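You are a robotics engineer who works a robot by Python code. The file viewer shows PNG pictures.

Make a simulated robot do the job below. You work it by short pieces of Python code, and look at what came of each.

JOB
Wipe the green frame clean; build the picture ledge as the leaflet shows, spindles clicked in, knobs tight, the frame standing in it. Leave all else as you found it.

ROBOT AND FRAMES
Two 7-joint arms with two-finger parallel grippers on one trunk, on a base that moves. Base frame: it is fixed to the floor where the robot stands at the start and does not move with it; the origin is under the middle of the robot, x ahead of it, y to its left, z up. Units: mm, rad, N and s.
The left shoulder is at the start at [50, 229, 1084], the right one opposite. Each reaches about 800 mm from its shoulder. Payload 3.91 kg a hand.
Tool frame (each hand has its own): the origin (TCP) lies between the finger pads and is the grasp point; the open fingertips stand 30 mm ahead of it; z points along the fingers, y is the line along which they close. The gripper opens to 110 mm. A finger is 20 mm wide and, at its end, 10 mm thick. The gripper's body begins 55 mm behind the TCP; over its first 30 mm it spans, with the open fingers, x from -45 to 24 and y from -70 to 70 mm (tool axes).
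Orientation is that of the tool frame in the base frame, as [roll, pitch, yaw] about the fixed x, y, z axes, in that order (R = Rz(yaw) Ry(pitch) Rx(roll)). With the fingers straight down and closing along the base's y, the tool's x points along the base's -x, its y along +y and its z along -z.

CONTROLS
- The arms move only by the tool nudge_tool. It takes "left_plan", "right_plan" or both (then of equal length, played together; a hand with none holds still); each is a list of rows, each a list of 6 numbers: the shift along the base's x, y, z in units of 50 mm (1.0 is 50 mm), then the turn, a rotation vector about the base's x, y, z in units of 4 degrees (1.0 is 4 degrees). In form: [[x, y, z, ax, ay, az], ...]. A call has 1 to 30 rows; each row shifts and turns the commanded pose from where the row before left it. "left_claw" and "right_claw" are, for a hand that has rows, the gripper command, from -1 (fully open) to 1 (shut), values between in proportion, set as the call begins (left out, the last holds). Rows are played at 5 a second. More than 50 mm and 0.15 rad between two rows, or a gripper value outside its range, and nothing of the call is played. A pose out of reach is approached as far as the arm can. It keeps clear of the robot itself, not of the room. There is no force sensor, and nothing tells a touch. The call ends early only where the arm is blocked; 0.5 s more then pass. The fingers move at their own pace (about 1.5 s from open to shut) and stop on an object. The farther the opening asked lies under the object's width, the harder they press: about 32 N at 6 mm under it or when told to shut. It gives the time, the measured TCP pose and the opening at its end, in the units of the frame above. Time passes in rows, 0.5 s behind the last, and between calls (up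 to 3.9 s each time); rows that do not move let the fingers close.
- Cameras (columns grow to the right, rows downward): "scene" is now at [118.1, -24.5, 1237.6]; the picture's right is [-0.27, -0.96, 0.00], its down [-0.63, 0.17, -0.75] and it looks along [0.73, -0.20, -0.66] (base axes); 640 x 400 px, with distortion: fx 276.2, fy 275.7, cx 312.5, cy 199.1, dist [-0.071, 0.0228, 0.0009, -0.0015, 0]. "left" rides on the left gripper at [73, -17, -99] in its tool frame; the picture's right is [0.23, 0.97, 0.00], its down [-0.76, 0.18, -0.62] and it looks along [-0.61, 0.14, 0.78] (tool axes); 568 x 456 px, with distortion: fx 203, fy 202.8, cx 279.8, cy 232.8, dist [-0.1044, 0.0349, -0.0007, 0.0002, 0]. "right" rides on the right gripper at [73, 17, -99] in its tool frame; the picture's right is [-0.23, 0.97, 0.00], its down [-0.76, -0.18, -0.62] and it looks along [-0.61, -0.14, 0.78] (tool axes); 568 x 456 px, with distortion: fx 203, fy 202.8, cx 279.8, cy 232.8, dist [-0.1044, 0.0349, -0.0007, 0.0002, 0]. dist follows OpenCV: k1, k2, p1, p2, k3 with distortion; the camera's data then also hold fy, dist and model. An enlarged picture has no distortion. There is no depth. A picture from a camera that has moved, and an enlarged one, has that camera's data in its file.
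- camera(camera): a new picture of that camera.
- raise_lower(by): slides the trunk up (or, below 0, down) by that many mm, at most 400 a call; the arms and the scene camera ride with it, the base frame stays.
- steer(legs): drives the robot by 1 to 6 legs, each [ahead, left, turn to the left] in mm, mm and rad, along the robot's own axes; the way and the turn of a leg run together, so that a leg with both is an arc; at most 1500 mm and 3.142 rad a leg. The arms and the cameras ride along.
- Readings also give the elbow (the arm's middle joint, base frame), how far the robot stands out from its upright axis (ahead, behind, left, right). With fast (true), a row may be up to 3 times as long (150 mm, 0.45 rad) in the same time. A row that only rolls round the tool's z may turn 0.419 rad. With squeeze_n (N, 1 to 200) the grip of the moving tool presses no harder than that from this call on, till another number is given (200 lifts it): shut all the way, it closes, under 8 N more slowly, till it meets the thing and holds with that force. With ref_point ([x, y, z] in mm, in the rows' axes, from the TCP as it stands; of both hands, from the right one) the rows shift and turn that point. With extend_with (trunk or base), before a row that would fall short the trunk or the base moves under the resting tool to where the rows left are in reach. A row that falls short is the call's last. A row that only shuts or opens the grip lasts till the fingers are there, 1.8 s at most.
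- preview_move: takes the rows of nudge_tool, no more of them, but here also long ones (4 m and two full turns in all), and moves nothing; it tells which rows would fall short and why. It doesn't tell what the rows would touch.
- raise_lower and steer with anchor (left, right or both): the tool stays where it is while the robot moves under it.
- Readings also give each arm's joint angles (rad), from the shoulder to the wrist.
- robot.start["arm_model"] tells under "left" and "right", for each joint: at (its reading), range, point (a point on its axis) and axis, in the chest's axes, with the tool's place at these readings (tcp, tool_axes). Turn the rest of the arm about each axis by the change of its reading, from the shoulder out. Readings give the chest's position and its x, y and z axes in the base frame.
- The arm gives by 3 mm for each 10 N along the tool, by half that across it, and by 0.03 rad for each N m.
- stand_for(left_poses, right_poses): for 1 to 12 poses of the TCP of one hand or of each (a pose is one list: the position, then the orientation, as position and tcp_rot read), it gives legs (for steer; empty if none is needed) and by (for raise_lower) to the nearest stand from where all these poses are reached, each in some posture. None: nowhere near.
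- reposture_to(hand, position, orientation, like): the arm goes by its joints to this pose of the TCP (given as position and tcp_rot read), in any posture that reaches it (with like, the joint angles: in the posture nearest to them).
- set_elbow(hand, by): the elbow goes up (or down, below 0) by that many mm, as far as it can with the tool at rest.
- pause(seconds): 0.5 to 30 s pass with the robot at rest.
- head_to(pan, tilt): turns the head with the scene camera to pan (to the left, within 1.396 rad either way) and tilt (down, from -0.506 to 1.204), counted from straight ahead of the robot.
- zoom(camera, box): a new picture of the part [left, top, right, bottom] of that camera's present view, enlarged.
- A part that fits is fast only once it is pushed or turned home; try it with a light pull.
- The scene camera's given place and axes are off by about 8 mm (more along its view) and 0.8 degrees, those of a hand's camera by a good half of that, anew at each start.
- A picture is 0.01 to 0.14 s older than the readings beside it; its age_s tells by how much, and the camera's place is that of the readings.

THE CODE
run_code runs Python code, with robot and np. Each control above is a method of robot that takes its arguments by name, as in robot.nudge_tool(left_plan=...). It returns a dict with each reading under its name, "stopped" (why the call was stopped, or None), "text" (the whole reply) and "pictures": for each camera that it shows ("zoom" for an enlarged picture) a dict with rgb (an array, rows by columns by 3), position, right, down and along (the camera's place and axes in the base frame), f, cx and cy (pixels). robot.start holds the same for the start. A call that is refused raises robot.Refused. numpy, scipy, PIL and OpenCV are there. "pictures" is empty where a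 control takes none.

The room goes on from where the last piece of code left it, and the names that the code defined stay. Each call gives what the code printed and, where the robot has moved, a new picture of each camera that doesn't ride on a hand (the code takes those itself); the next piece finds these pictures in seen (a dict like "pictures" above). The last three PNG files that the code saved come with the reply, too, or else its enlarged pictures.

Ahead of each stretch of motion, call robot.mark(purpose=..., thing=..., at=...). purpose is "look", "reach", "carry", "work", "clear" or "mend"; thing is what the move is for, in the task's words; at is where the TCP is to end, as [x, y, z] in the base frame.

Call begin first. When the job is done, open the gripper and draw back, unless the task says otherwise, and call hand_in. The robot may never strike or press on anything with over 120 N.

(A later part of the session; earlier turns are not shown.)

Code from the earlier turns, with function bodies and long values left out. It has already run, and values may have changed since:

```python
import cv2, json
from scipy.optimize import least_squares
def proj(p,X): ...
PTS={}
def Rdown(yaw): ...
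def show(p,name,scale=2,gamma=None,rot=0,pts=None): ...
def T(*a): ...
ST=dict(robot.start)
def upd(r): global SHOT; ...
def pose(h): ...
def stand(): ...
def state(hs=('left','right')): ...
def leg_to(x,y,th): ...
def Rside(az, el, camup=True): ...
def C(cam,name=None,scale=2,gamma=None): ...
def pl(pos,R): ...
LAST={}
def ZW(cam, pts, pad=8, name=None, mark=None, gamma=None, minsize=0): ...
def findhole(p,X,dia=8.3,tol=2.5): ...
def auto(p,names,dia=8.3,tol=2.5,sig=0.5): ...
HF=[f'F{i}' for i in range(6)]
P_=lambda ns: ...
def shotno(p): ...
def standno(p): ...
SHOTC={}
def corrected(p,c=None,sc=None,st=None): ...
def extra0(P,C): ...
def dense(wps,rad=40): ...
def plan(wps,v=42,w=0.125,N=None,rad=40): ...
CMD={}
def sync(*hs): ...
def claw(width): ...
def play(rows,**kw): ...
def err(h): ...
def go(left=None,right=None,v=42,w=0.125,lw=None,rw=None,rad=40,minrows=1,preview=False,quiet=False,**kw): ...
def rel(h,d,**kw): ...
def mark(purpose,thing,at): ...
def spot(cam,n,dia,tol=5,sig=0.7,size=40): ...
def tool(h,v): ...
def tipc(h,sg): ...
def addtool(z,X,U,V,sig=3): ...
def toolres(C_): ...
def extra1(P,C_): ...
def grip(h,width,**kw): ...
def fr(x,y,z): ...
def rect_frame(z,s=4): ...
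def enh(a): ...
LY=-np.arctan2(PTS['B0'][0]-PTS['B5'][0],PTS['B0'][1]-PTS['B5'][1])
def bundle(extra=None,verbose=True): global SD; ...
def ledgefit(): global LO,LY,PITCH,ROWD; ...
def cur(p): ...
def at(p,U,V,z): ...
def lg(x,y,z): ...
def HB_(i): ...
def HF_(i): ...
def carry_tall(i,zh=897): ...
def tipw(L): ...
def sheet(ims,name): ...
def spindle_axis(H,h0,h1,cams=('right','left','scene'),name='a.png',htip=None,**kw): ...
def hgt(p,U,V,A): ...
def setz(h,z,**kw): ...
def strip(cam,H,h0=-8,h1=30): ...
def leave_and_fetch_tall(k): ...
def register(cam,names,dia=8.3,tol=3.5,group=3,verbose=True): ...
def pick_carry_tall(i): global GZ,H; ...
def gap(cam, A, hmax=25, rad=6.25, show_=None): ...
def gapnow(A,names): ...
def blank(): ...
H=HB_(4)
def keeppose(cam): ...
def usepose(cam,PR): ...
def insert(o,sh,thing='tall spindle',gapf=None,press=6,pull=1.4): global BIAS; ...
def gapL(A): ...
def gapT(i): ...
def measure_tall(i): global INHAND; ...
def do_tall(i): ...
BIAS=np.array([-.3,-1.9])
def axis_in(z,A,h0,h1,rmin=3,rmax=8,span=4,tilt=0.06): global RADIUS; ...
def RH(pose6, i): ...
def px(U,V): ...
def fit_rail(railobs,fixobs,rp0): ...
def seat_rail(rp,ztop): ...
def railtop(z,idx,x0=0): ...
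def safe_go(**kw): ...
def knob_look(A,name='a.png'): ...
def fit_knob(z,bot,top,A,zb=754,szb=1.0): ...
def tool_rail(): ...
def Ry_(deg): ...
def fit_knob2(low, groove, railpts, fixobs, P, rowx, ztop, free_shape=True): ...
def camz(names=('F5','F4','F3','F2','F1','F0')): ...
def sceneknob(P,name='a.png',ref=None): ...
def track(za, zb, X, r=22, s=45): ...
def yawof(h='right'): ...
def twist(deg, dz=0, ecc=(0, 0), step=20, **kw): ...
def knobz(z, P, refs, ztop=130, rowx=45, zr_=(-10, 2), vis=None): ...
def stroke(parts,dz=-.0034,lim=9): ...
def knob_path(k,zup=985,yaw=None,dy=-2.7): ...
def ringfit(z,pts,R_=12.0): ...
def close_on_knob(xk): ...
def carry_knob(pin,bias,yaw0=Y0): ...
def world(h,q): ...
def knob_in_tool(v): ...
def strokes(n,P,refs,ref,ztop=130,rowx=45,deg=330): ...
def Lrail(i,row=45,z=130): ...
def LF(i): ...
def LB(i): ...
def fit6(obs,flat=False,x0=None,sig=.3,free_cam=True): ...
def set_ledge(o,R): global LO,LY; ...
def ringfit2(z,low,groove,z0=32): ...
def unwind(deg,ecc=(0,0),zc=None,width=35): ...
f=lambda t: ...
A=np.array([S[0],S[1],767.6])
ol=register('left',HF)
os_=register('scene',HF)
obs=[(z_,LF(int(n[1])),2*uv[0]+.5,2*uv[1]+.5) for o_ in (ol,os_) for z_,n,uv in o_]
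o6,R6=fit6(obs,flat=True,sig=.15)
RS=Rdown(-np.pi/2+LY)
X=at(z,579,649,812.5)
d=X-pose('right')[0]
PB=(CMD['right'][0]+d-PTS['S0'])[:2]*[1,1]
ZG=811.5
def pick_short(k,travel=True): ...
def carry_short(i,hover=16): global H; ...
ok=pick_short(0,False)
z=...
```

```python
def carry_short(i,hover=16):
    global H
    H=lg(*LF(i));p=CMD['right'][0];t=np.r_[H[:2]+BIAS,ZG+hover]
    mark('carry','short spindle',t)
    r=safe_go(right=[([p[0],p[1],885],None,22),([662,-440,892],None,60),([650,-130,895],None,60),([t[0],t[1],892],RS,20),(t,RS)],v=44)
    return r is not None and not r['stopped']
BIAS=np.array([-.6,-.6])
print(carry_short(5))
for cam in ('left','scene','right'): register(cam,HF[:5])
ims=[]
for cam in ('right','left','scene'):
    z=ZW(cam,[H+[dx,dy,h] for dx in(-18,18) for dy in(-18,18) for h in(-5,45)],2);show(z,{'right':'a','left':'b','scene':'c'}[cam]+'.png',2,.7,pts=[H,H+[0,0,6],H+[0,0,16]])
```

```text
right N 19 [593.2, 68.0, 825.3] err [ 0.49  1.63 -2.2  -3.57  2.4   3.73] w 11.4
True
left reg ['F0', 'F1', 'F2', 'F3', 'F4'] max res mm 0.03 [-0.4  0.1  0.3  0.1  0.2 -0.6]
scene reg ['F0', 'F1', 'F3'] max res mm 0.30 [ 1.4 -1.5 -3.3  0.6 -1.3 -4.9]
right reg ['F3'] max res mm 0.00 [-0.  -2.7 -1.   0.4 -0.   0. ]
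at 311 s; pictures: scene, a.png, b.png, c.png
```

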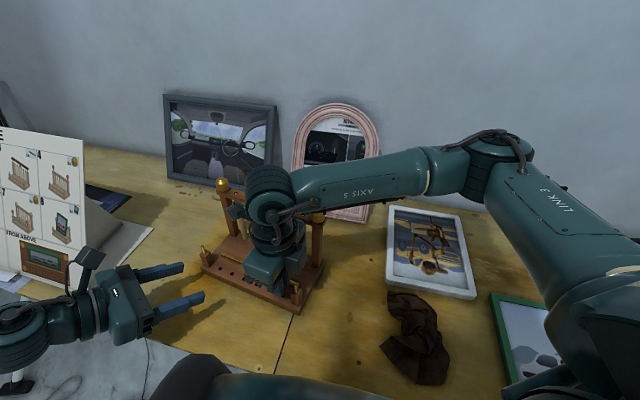

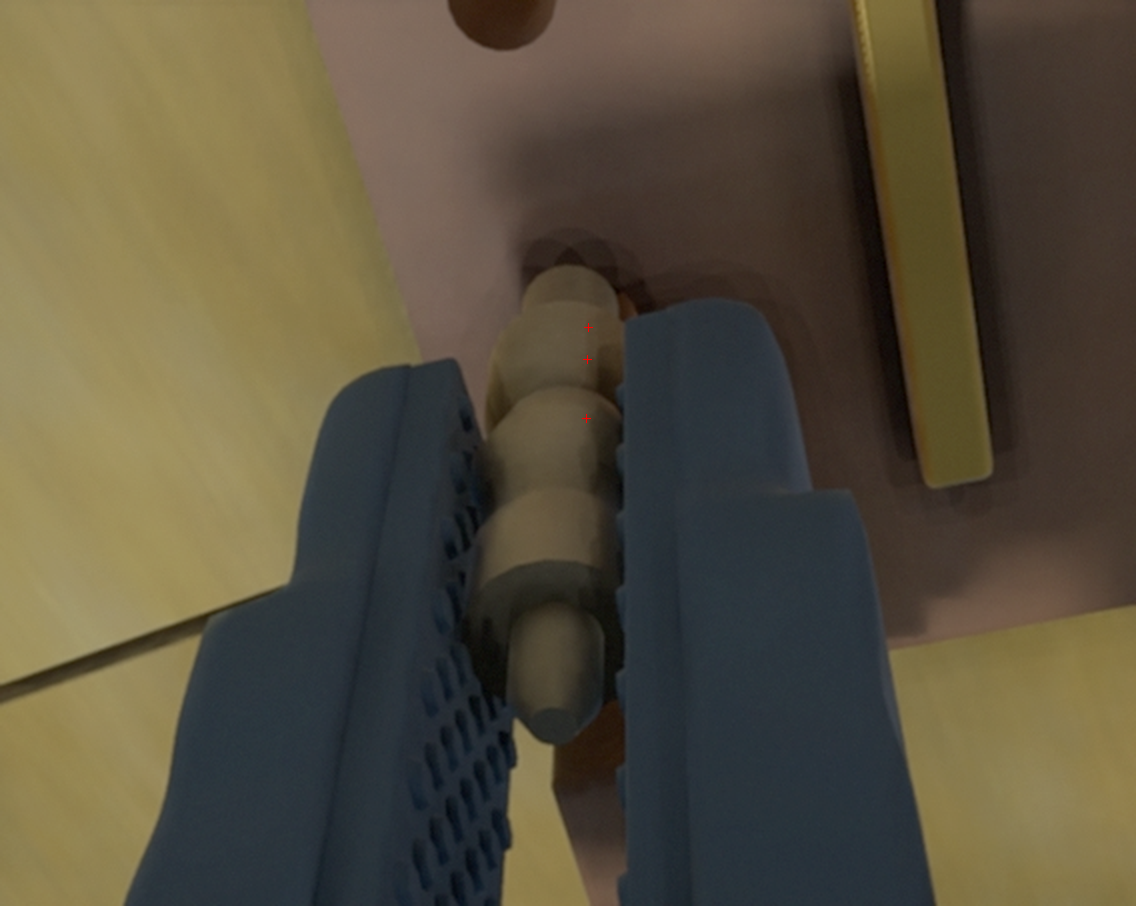

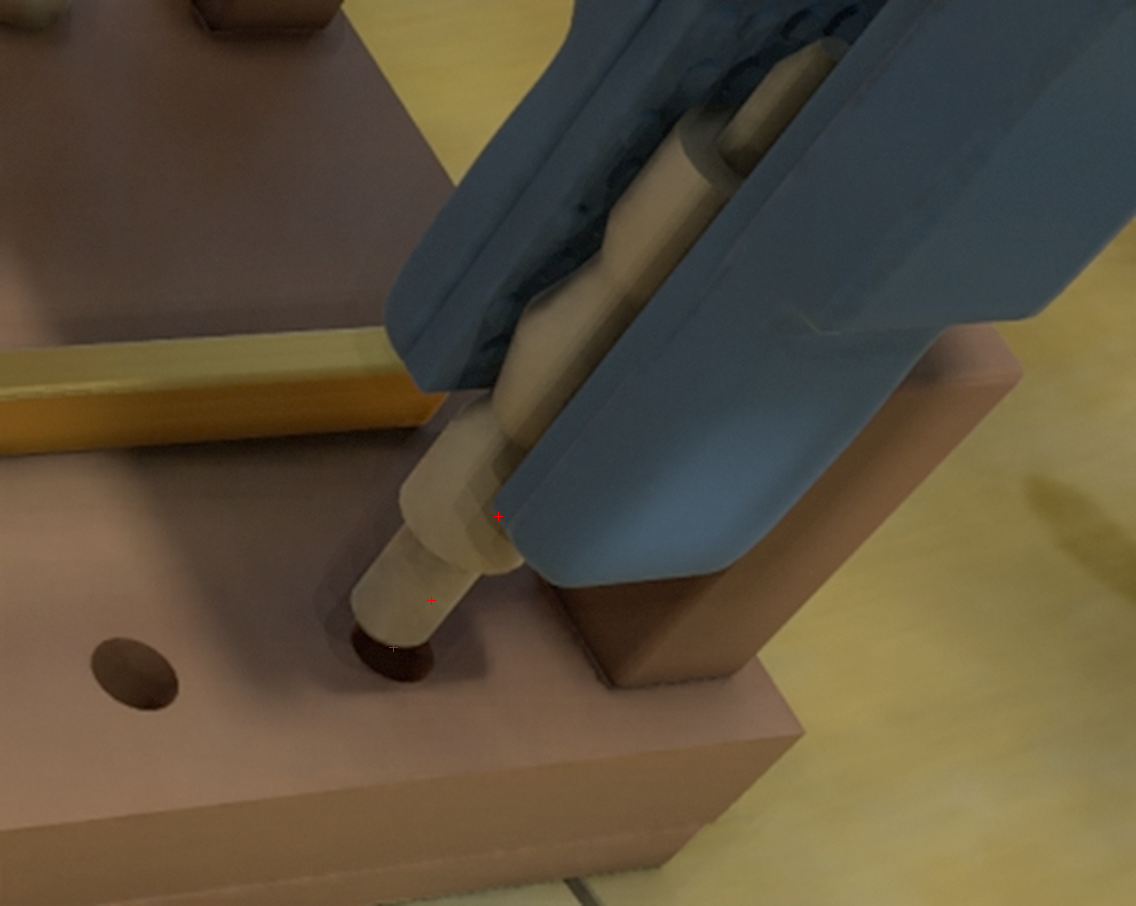

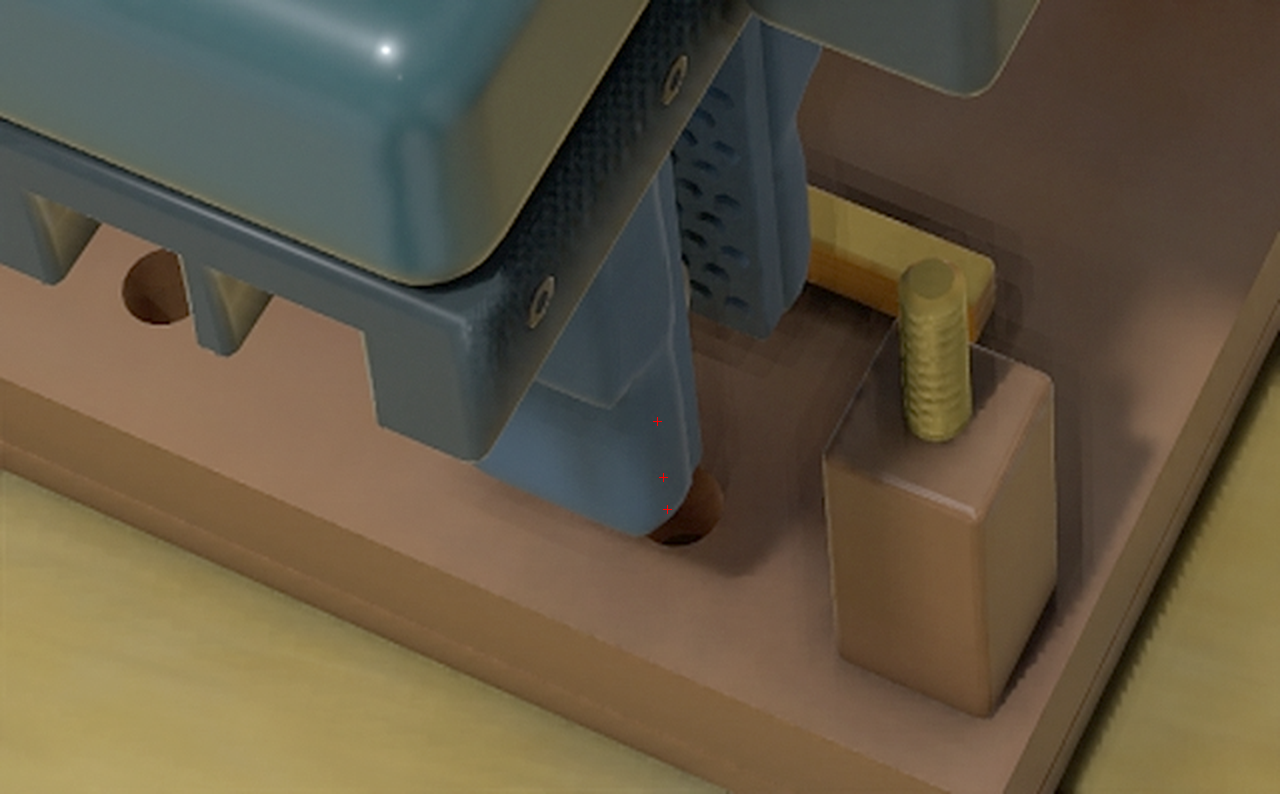

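```python
def labof(z,s=1.):
    if '_lab' not in z: z['_lab']=cv2.GaussianBlur(cv2.cvtColor(z['rgb'].astype(np.float32)/255,cv2.COLOR_RGB2Lab),(0,0),s)
    return z['_lab']
def samp(im,uv):
    sh=uv.shape[:-1];u=uv.reshape(-1,sh[-1],2).astype(np.float32)
    o=cv2.remap(im,u[...,0],u[...,1],cv2.INTER_LINEAR,borderMode=cv2.BORDER_REPLICATE);return o.reshape(sh+o.shape[2:])
def holefit(z,X,r=4.15,tol=4.):
    q=corrected(z);uv=proj(q,X)[0];s=z['f']/((X-q['position'])@q['along']);Hh,Ww=z['rgb'].shape[:2]
    if not(r*s<uv[0]<Ww-r*s and r*s<uv[1]<Hh-r*s): return None
    lab=labof(z);th=np.linspace(0,2*np.pi,40,endpoint=False);ring=lambda r_:proj(q,X+np.c_[np.cos(th),np.sin(th),0*th]*r_)
    ri,ro=ring(r-.3),ring(r+.3);c=np.zeros(2)
    for span,st in ((tol*s,.2*s),(.3*s,.03*s)):
        g=np.arange(-span,span+1e-6,st);D=c+np.stack(np.meshgrid(g,g),-1).reshape(-1,2)
        d=(samp(lab,ro[None]+D[:,None])-samp(lab,ri[None]+D[:,None]))*[1,1.3,1.3]
        e=np.sqrt(np.linalg.norm(d,axis=-1));sc=e.mean(1);k=sc.argmax();c=D[k]
    return uv+c,float(sc[k]),float(np.percentile(e[k],15))
def reg2(cam,names,r=4.15,tol=4.,verbose=True,minq=1.15):
    obs=[]
    for n in names:
        try: z=ZW(cam,[PTS[n]+[a,b,0] for a in(-11,11) for b in(-11,11)],1,minsize=36)
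        except Exception: continue
        f_=holefit(z,PTS[n],r,tol)
        if f_ and f_[2]>minq: obs.append((z,n,f_[0],f_[2]))
    if not obs: print(cam,'no holes');return None
    shot=obs[0][0]['shot'];sg=np.r_[1.5,1.5,1.5,.002,.002,.002]
    def res(x):
        r_=[x]
        for z,n,uv,_ in obs:
            q=corrected(z,None,x*sg);s=z['f']/((PTS[n]-q['position'])@q['along']);r_.append((proj(q,PTS[n])[0]-uv)/s/0.08)
        return np.concatenate(r_)
    s=least_squares(res,np.zeros(6),loss='soft_l1');SHOTC[shot]=s.x*sg
    if verbose: print(cam,'reg',[(o[1],round(o[3],1)) for o in obs],'max res %.2f'%(np.abs(s.fun[6:]).max()*.08),(s.x*sg*[1,1,1,1e3,1e3,1e3]).round(1))
    return obs
def pegfit(H,h,cams=('right','left'),name='a.png',span=5.5,zs_=1.5,r=4.):
    V=[]
    for cam in cams:
        z=ZW(cam,[H+[dx,dy,hh] for dx in(-13,13) for dy in(-13,13) for hh in(-3,22)],1,minsize=36);q=corrected(z)
        d=q['position']-H;th=np.arctan2(d[1],d[0])+np.linspace(-1.35,1.35,25);X=H+[0,0,h]
        ring=lambda r_:X+np.c_[np.cos(th),np.sin(th),0*th]*r_
        a,b=ring(r-.3),ring(r+.3)
        if cam!='right':
            n=np.cross([0,0,1.],d);n/=np.linalg.norm(n);up=np.linspace(.5,5,6)[:,None]*np.array([0,0,1.])
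            a=np.r_[a,X+n*(r-.3)+up,X-n*(r-.3)+up];b=np.r_[b,X+n*(r+.3)+up,X-n*(r+.3)+up]
        V.append((z,q,a,b))
    c=np.zeros(3)
    for sp,st,zz in ((span,.3,np.arange(-zs_,zs_+.01,.5)),(.45,.05,np.arange(-.6,.61,.1))):
        g=np.arange(-sp,sp+1e-6,st);D=c+np.stack(np.meshgrid(g,g,zz),-1).reshape(-1,3);sc=-.02*D[:,2]**2;parts=[]
        for z,q,a,b in V:
            L=labof(z);L=L[...,0]+.7*L[...,2]-1.0*L[...,1]
            pj=lambda A_:proj(q,(A_[None]+D[:,None]).reshape(-1,3)).reshape(len(D),-1,2)
            e=samp(L,pj(a))-samp(L,pj(b));e=(np.sign(e)*np.sqrt(np.abs(e))).mean(1);sc=sc+e;parts.append(e)
        k=sc.argmax();c=D[k]
    ims=[]
    for z,q,a,b in V:
        im=(255*(z['rgb']/255.)**.6).astype(np.uint8).copy()
        for u,v in proj(q,(a+b)/2+c): cv2.circle(im,(int(round(u)),int(round(v))),1,(255,0,0),-1)
        th=np.linspace(0,6.28,24)
        for u,v in proj(q,H+np.c_[np.cos(th),np.sin(th),0*th]*4.15): cv2.circle(im,(int(round(u)),int(round(v))),1,(0,255,0),-1)
        ims.append(im)
    sheet(ims,name);print('peg off',c[:2].round(2),'height %.2f'%(h+c[2]),'scores',[round(float(p_[k]),2) for p_ in parts]);return c[:2],h+c[2]
reg2('left',HF[:5]);reg2('right',HF[2:5])
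o,hp=pegfit(H,6)
```

```text
left reg [('F0', 4.0), ('F1', 4.2), ('F2', 4.2), ('F3', 4.0), ('F4', 3.9)] max res 0.03 [-0.5  0.1  0.2  0.   0.1 -0.1]
right reg [('F2', 4.7), ('F3', 4.5), ('F4', 4.3)] max res 0.03 [-0.1 -2.4 -1.5  0.6  0.1 -0.2]
peg off [0.4  4.25] height 5.40 scores [4.66, 5.17]
at 311 s; pictures: a.png
```

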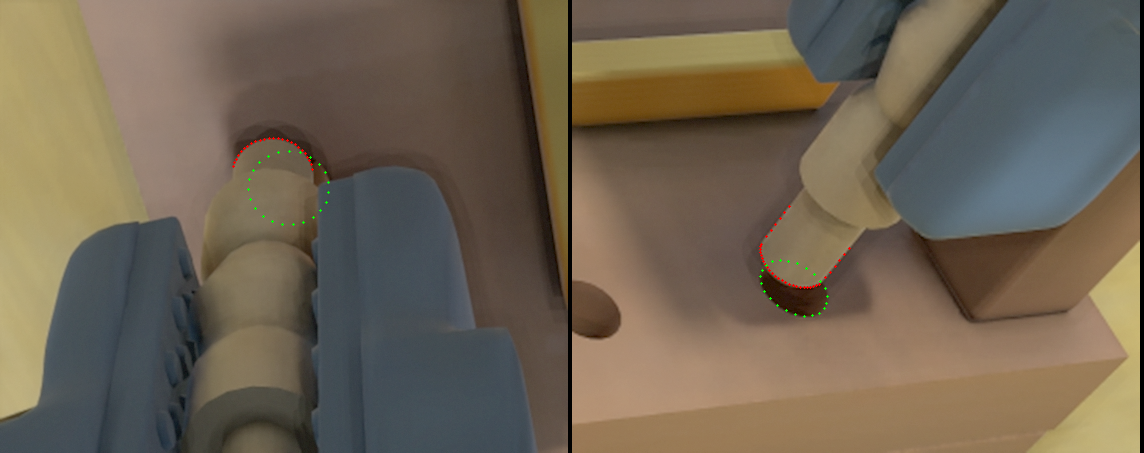

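```python
def spview(X,name='a.png',cams=('right','left')):
    ims=[]
    for cam in cams:
        z=ZW(cam,[X+[dx,dy,h] for dx in(-12,12) for dy in(-12,12) for h in(-12,50)],1,minsize=36);q=corrected(z)
        im=(255*(z['rgb']/255.)**.6).astype(np.uint8).copy();th=np.linspace(0,6.28,24)
        for r_,h in ((6.25,0),(6.25,36),(1.5,45)):
            for u,v in proj(q,X+np.c_[np.cos(th)*r_,np.sin(th)*r_,0*th+h]): cv2.circle(im,(int(round(u)),int(round(v))),0,(255,0,0),-1)
        ims.append(cv2.resize(im,None,fx=1.5,fy=1.5,interpolation=cv2.INTER_CUBIC))
    sheet(ims,name)
spview(H+[o[0],o[1],hp+10])
```

```text
at 311 s; pictures: a.png
```

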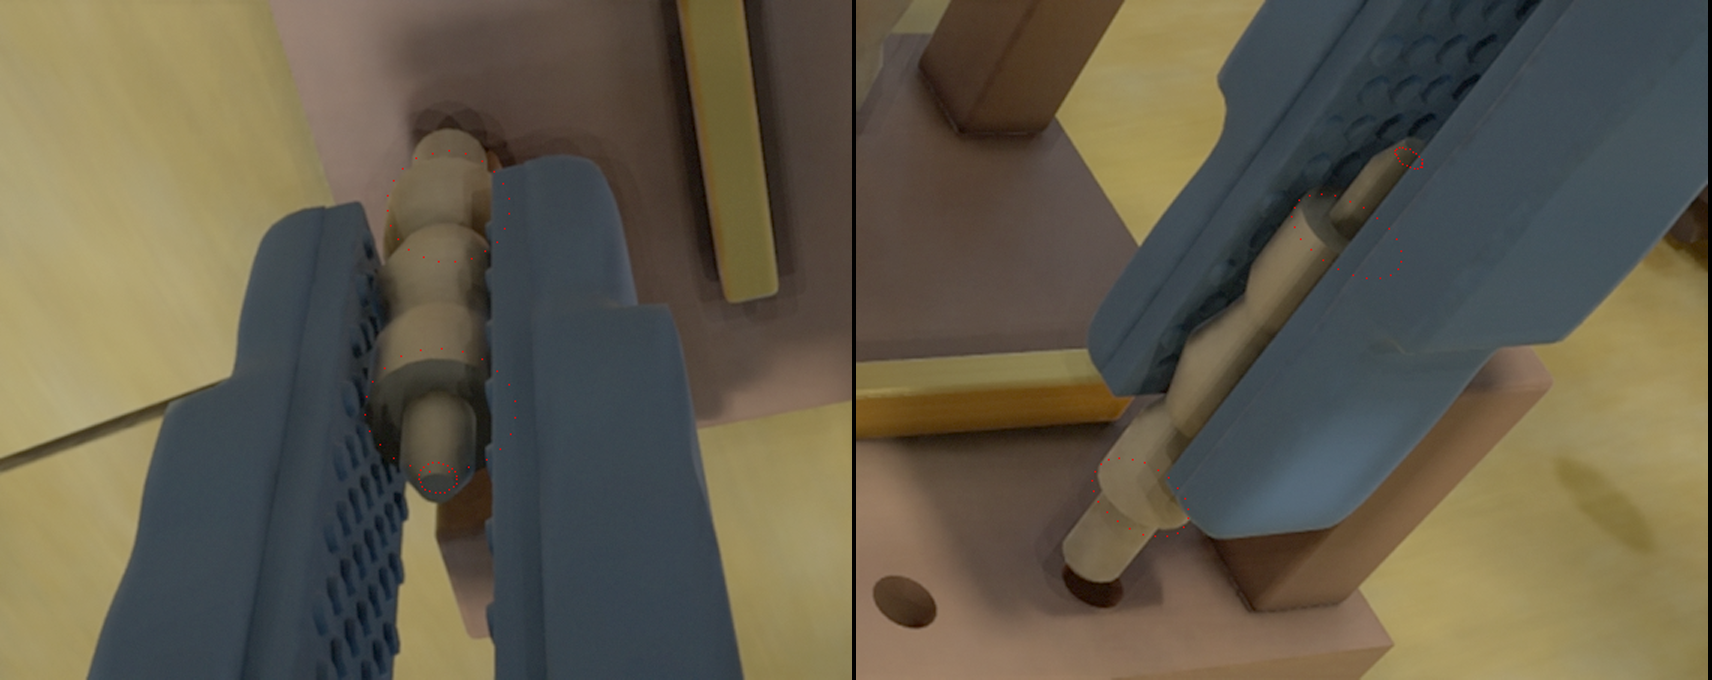

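```python
LPOSE=keeppose('left');GIMS=[]
def gapF(i):
    usepose('left',LPOSE)
    if i>0: reg2('left',HF[max(0,i-3):i],verbose=False,tol=2)
    Hh=lg(*LF(i));g=gap('left',Hh,12)
    z=ZW('left',[Hh+[dx,dy,h] for dx in(-14,14) for dy in(-14,14) for h in(-3,15)],1,minsize=36)
    im=(255*(z['rgb']/255.)**.6).astype(np.uint8).copy();th=np.linspace(0,6.28,24)
    for u,v in proj(corrected(z),Hh+np.c_[np.cos(th),np.sin(th),0*th]*6.25): cv2.circle(im,(int(round(u)),int(round(v))),0,(255,0,0),-1)
    GIMS.append(im);sheet(GIMS[-2:],'b.png');return g
print(insert(o,16,'short spindle',lambda:gapF(5)),BIAS)
```

```text
right N 8 [593.6, 62.7, 808.2] err [ 1.29  0.58  2.7  -0.13 -0.58  2.73] w 11.5
right N 3 [593.4, 62.6, 808.2] err [ 1.09  0.48 -4.7  -0.55 -2.53  0.73] w 11.5
seat 811.5 gap pressed 0.40 pulled 0.40
False [-0.84 -3.15]
at 313 s; pictures: scene, b.png
```

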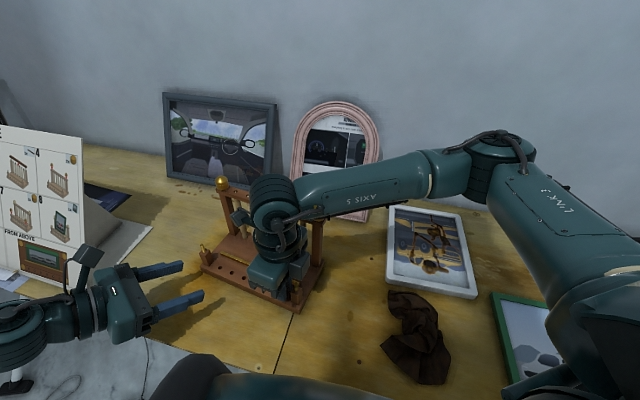

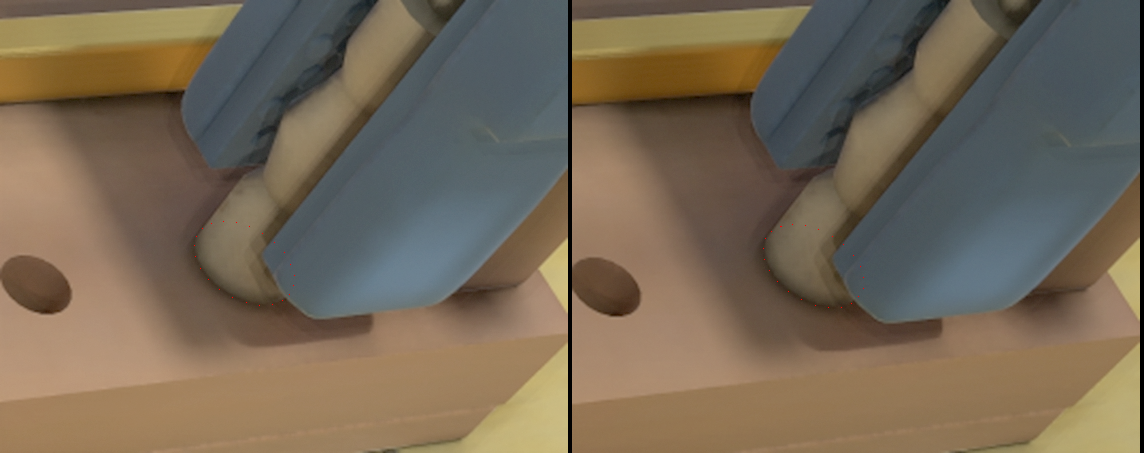

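```python
reg2('left',HF[:5],tol=2)
print([gap('left',HB_(i),10) for i in range(6)],[gap('left',H,10,r_) for r_ in (6.25,6.1,6.0,5.9)])
print(keeppose('left')[0]-LPOSE[0])
ZW('left',[H+[dx,dy,h] for dx in(-9,9) for dy in(-9,9) for h in(-1,10)],1,'a.png',gamma=.6)
ZW('right',[H+[dx,dy,h] for dx in(-9,9) for dy in(-9,9) for h in(-1,10)],1,'b.png',gamma=.6);
```

```text
left reg [('F0', 3.9), ('F1', 4.2), ('F2', 4.1), ('F3', 4.0), ('F4', 3.8)] max res 0.02 [-0.9  0.1  0.1 -0.2 -0.2  0.3]
[0.55, 0.45, 0.45, 0.4, 0.4, 0.6] [0.4, 0.25, 0.2, 0.1]
[ 0.55  0.59 -0.05]
at 313 s; pictures: a.png, b.png
```

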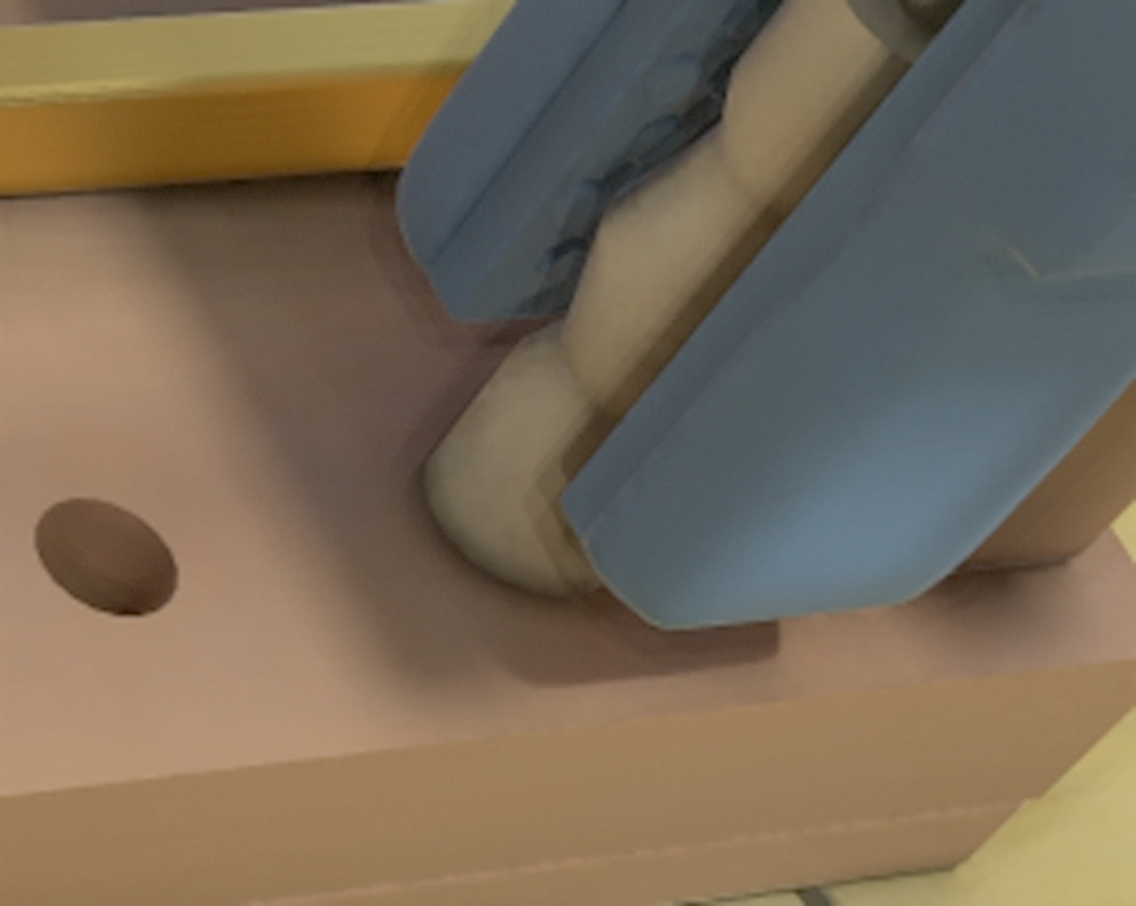

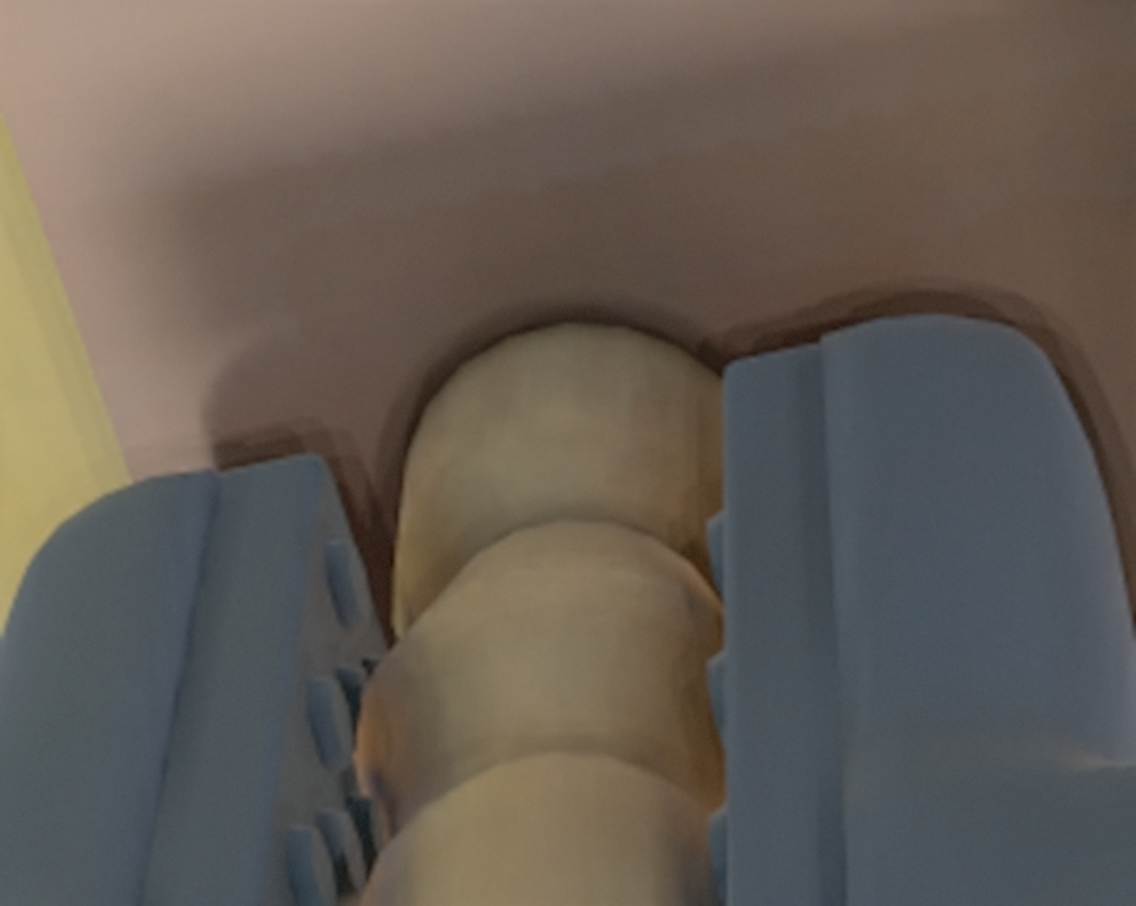

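```python
_gapF=gapF
def gapF(i): return round(_gapF(i)-.4,2)
BIAS=(CMD['right'][0]-H)[:2];print(BIAS)
setz('right',810.8,v=6,quiet=True)
def next_short(k,i):
    mark('clear','short spindle',CMD['right'][0]+[0,0,60]);grip('right',31)
    if not pick_short(k): print('pick failed');return None
    if not carry_short(i): print('carry failed');return None
    return look_short(i)
def look_short(i):
    global LPOSE
    usepose('left',LPOSE)
    if i>0: reg2('left',HF[:i],tol=2.5);LPOSE=keeppose('left')
    if i>0: reg2('right',HF[max(0,i-3):i])
    return pegfit(H,5.5)
def pick_short(k,travel=True):
    g=np.r_[PTS['S%d'%k][:2]+PB,ZG];p=CMD['right'][0]
    mark('reach','short spindle',g)
    wp=[([p[0],p[1],875],None,18),([650,-130,885],None,60),([662,-440,885],RS,60),(g+[0,0,62],RS,16),(g,RS)]
    r=safe_go(right=wp,v=44)
    if r is None or r['stopped']: return False
    grip('right',0);return 10<ST['right_width']<15
res_=next_short(1,4)
```

```text
[-1.   -4.85]
right w 31.5 err [-0.41  1.78 -1.7   3.14 -4.36  0.72]
right N 20 [637.1, -581.7, 808.1] err [ 0.2   0.2  -3.4   3.14 -4.36  0.72] w 31.5
right w 10.8 err [ 0.3   0.   -3.3   2.59 -2.2  -1.27]
right N 21 [598.7, 89.7, 824.5] err [ 0.27 -0.37 -3.    2.59 -2.2  -1.27] w 10.9
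left reg [('F0', 3.9), ('F1', 4.2), ('F2', 4.2), ('F3', 4.2)] max res 0.01 [-0.7  0.   0.1 -0.2 -0.3  0.5]
right reg [('F1', 4.6), ('F2', 4.7), ('F3', 4.3)] max res 0.06 [-0.8 -2.  -1.5  0.6 -0.5  0.2]
peg off [ 0.5  -0.25] height 6.20 scores [4.2, 4.58]
at 324 s; pictures: scene, a.png
```

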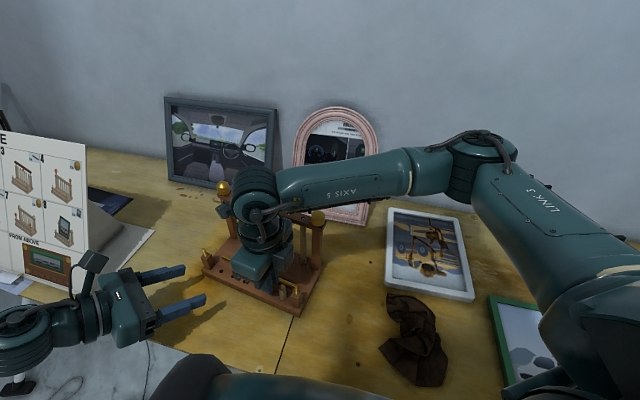

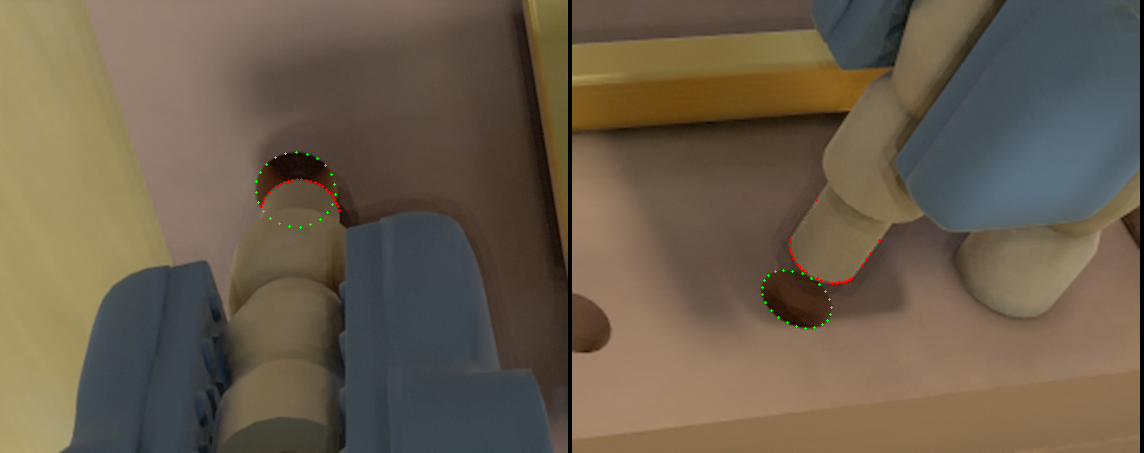

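```python
o,hp=res_
if insert(o,hp+10.6,'short spindle',lambda:gapF(4)):
    res_=next_short(2,3)
```

```text
right N 8 [597.7, 90.1, 808.8] err [-0.23 -0.22  4.1   2.16 -4.15 -3.28] w 11.5
right N 3 [597.8, 90.2, 808.8] err [-0.13 -0.12 -3.3   2.59 -2.2  -3.27] w 11.5
seat 810.7 gap pressed 0.00 pulled 0.05
right w 31.5 err [ 1.57  0.98 -2.1   2.59 -2.2  -3.27]
right N 21 [634.0, -619.5, 810.0] err [-0.6   0.42 -1.5   2.59 -2.2  -3.27] w 31.3
right w 11.5 err [ 1.1   1.12 -2.2   2.16 -4.15 -1.28]
right N 22 [604.8, 118.8, 823.3] err [ 0.55  0.63 -4.2   2.59 -2.2  -1.27] w 11.5
left reg [('F0', 4.0), ('F1', 4.1), ('F2', 4.0)] max res 0.01 [-0.7 -0.   0.3 -0.1 -0.4  0.2]
right reg [('F0', 4.3), ('F1', 4.7), ('F2', 4.3)] max res 0.02 [-0.8 -2.1 -0.9  0.4 -0.3  0.1]
peg off [-0.4 -0.1] height 3.80 scores [4.01, 5.22]
at 338 s; pictures: scene, b.png, a.png
```

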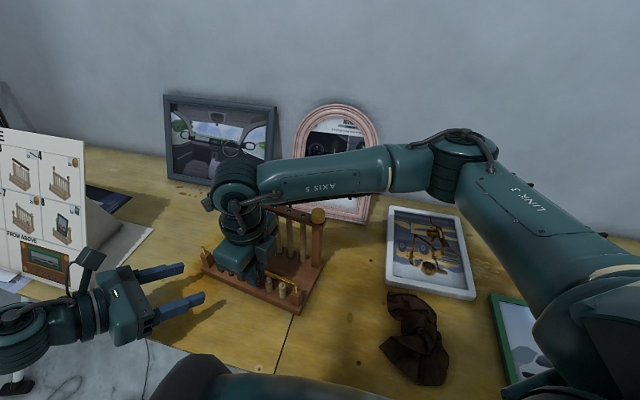

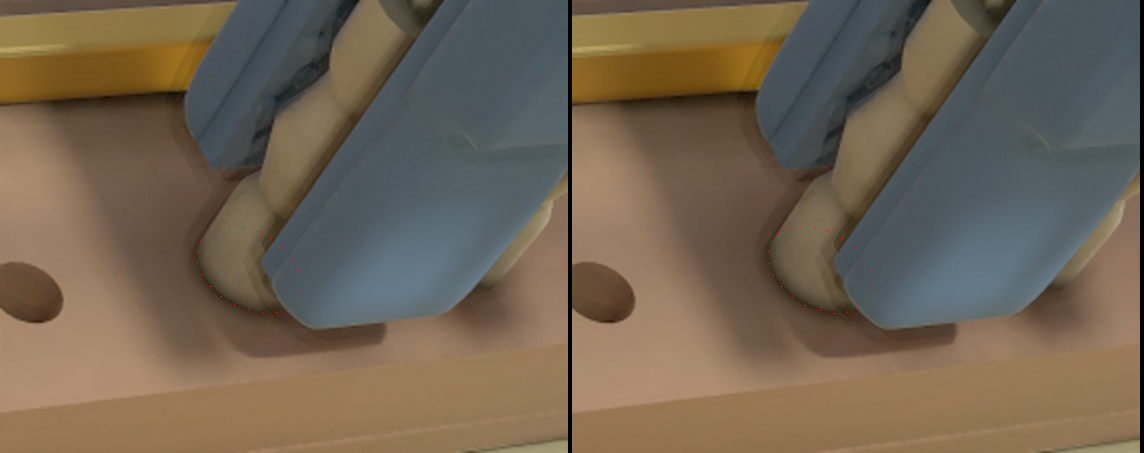

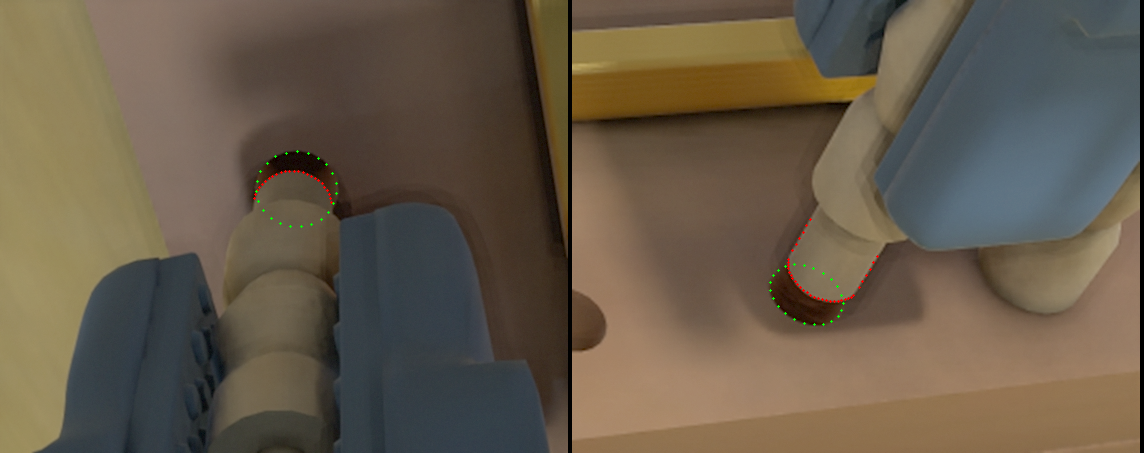

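```python
def ins_short(i):
    o,hp=res_;sh=.5*(hp+10.6)+.5*16.2
    return insert(o,sh,'short spindle',lambda:gapF(i),press=6.5)
if ins_short(3):
    res_=next_short(3,2)
```

```text
right N 7 [604.4, 119.3, 810.0] err [-0.25  1.03  4.3   2.59 -2.2  -3.27] w 11.5
right N 3 [604.5, 119.3, 810.0] err [-0.15  1.03 -3.6   4.79 -1.48 -3.27] w 11.5
seat 812.2 gap pressed 0.05 pulled 0.05
right w 31.6 err [-1.05  1.03 -3.6   2.84 -1.04 -3.27]
right N 23 [632.4, -657.5, 809.4] err [ 0.08  0.44 -2.1  -1.53 -2.32 -0.27] w 31.6
right w 11.2 err [ 0.28  0.74 -2.2  -1.53 -2.32 -0.27]
right N 24 [610.1, 147.4, 823.6] err [-0.51  1.22 -3.9   0.42 -2.75 -0.27] w 11.1
left reg [('F0', 4.0), ('F1', 4.1)] max res 0.03 [-0.8  0.4 -0.3 -0.3 -0.4  0.4]
right reg [('F0', 2.3), ('F1', 4.3)] max res 0.01 [-1.  -4.2 -0.   0.4 -0.3  0. ]
peg off [-0.1   0.85] height 5.40 scores [3.47, 5.27]
at 353 s; pictures: scene, b.png, a.png
```

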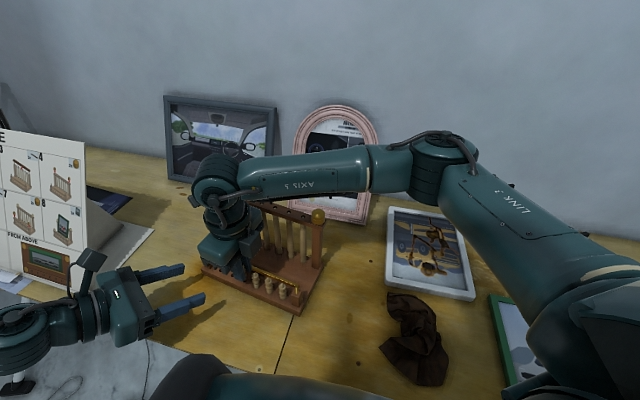

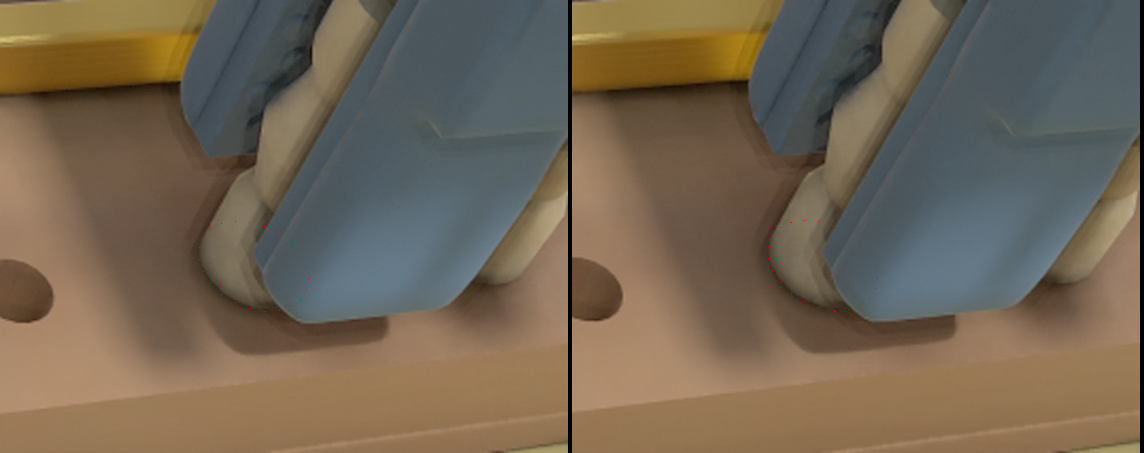

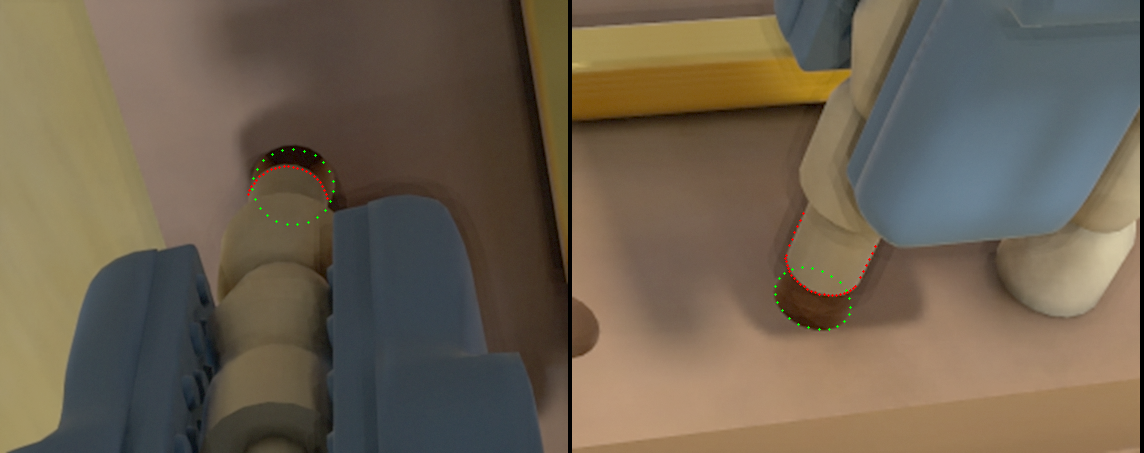

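```python
def holefit(z,X,r=4.15,tol=4.,arc=None):
    q=corrected(z);uv=proj(q,X)[0];s=z['f']/((X-q['position'])@q['along']);Hh,Ww=z['rgb'].shape[:2]
    if not(r*s<uv[0]<Ww-r*s and r*s<uv[1]<Hh-r*s): return None
    lab=labof(z);d=q['position']-X
    th=np.linspace(0,2*np.pi,40,endpoint=False) if arc is None else np.arctan2(d[1],d[0])+np.linspace(-arc,arc,30)
    ring=lambda r_:proj(q,X+np.c_[np.cos(th),np.sin(th),0*th]*r_)
    ri,ro=ring(r-.3),ring(r+.3);c=np.zeros(2)
    for span,st in ((tol*s,.2*s),(.3*s,.03*s)):
        g=np.arange(-span,span+1e-6,st);D=c+np.stack(np.meshgrid(g,g),-1).reshape(-1,2)
        d=(samp(lab,ro[None]+D[:,None])-samp(lab,ri[None]+D[:,None]))*[1,1.3,1.3]
        e=np.sqrt(np.linalg.norm(d,axis=-1))
        if arc is not None: e=e*np.where(d[...,0]>0,1,-1)
        sc=e.mean(1);k=sc.argmax();c=D[k]
    return uv+c,float(sc[k]),float(np.percentile(e[k],15))
def reg2(cam,names,r=4.15,tol=4.,verbose=True,minq=3.,part=None):
    obs=[]
    for n in list(names)+([part] if part else []):
        try: z=ZW(cam,[PTS[n]+[a,b,0] for a in(-11,11) for b in(-11,11)],1,minsize=36)
        except Exception: continue
        f_=holefit(z,PTS[n],r,tol,None if n!=part else (1.15 if cam=='right' else 1.5))
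        if f_ and f_[2]>(minq if n!=part else 2): obs.append((z,n,f_[0],f_[2]))
    if not obs: print(cam,'no holes');return None
    shot=obs[0][0]['shot'];sg=np.r_[1.5,1.5,1.5,.002,.002,.002];x0=SHOTC.get(shot,np.zeros(6))/sg if cam=='left' else np.zeros(6)
    def res(x):
        r_=[x-x0]
        for z,n,uv,_ in obs:
            q=corrected(z,None,x*sg);s=z['f']/((PTS[n]-q['position'])@q['along']);r_.append((proj(q,PTS[n])[0]-uv)/s/0.08)
        return np.concatenate(r_)
    s=least_squares(res,x0,loss='soft_l1');SHOTC[shot]=s.x*sg
    if verbose: print(cam,'reg',[(o[1],round(o[3],1)) for o in obs],'max res %.2f'%(np.abs(s.fun[6:]).max()*.08),(s.x*sg*[1,1,1,1e3,1e3,1e3]).round(1))
    return obs
def look_short(i):
    global LPOSE
    usepose('left',LPOSE)
    reg2('left',HF[:i],tol=2.5,part=HF[i]);LPOSE=keeppose('left')
    keeppose('right');SHOTC[LAST['right']['shot']]=np.array([-.8,-2.2,-1,0,0,0.])
    reg2('right',HF[max(0,i-3):i],tol=3,part=HF[i])
    return pegfit(H,5,zs_=2,span=3.5)
res_=look_short(2)
```

```text
left reg [('F0', 4.0), ('F1', 3.9), ('F2', 2.8)] max res 0.02 [-0.8  0.5 -0.8 -0.2 -0.2  0.3]
right reg [('F0', 4.5), ('F1', 4.2), ('F2', 2.4)] max res 0.08 [-0.8 -3.2 -2.4  0.1 -1.5  1.8]
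peg off [-0.2  0.7] height 5.50 scores [3.62, 5.02]
at 353 s; pictures: a.png
```

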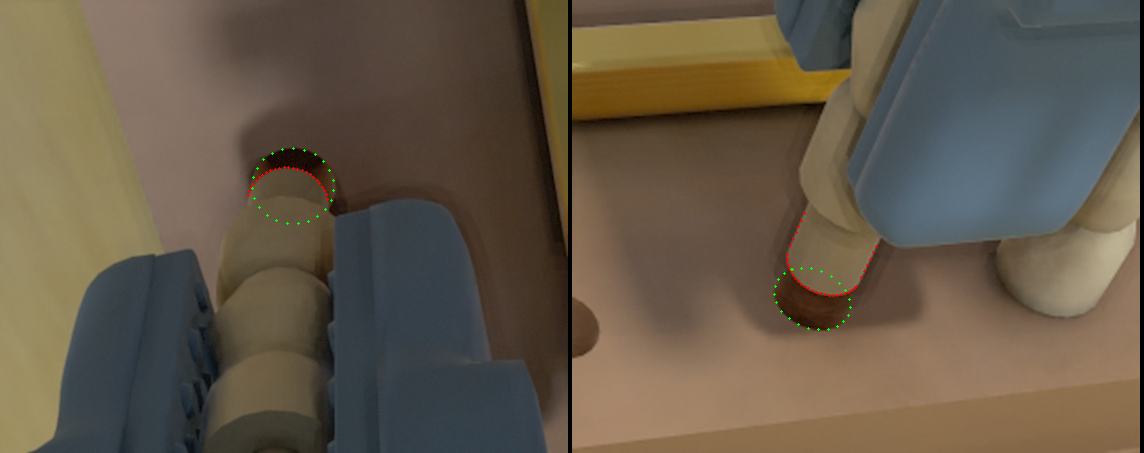

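```python
if ins_short(2):
    res_=next_short(4,1)
```

```text
right N 8 [609.9, 146.3, 809.2] err [-0.91  0.82  4.35  3.56 -2.42 -3.27] w 11.1
right N 3 [610.0, 146.3, 809.2] err [-0.81  0.82 -3.55  3.82 -1.26 -3.27] w 11.1
seat 811.4 gap pressed 0.10 pulled 0.15
right w 31.0 err [ 0.19 -0.78 -2.75  1.61 -1.99 -3.27]
right N 24 [633.0, -695.6, 810.6] err [ 2.97 -0.04 -0.9   3.56 -2.42 -3.27] w 31.0
right w 11.5 err [ 2.77  0.06 -0.8   3.82 -1.26 -3.27]
right N 25 [617.5, 175.3, 824.1] err [ 0.65  1.59 -3.4   3.56 -2.42 -3.27] w 11.5
left reg [('F0', 3.8), ('F1', 2.5)] max res 0.01 [-1.7  0.1 -0.4 -0.3  0.1 -0.4]
right reg [('F0', 3.9), ('F1', 2.6)] max res 0.06 [ 1.3 -2.4 -0.9  0.3 -0.3  0.9]
peg off [0.5  0.55] height 4.50 scores [3.59, 5.01]
at 368 s; pictures: scene, b.png, a.png
```

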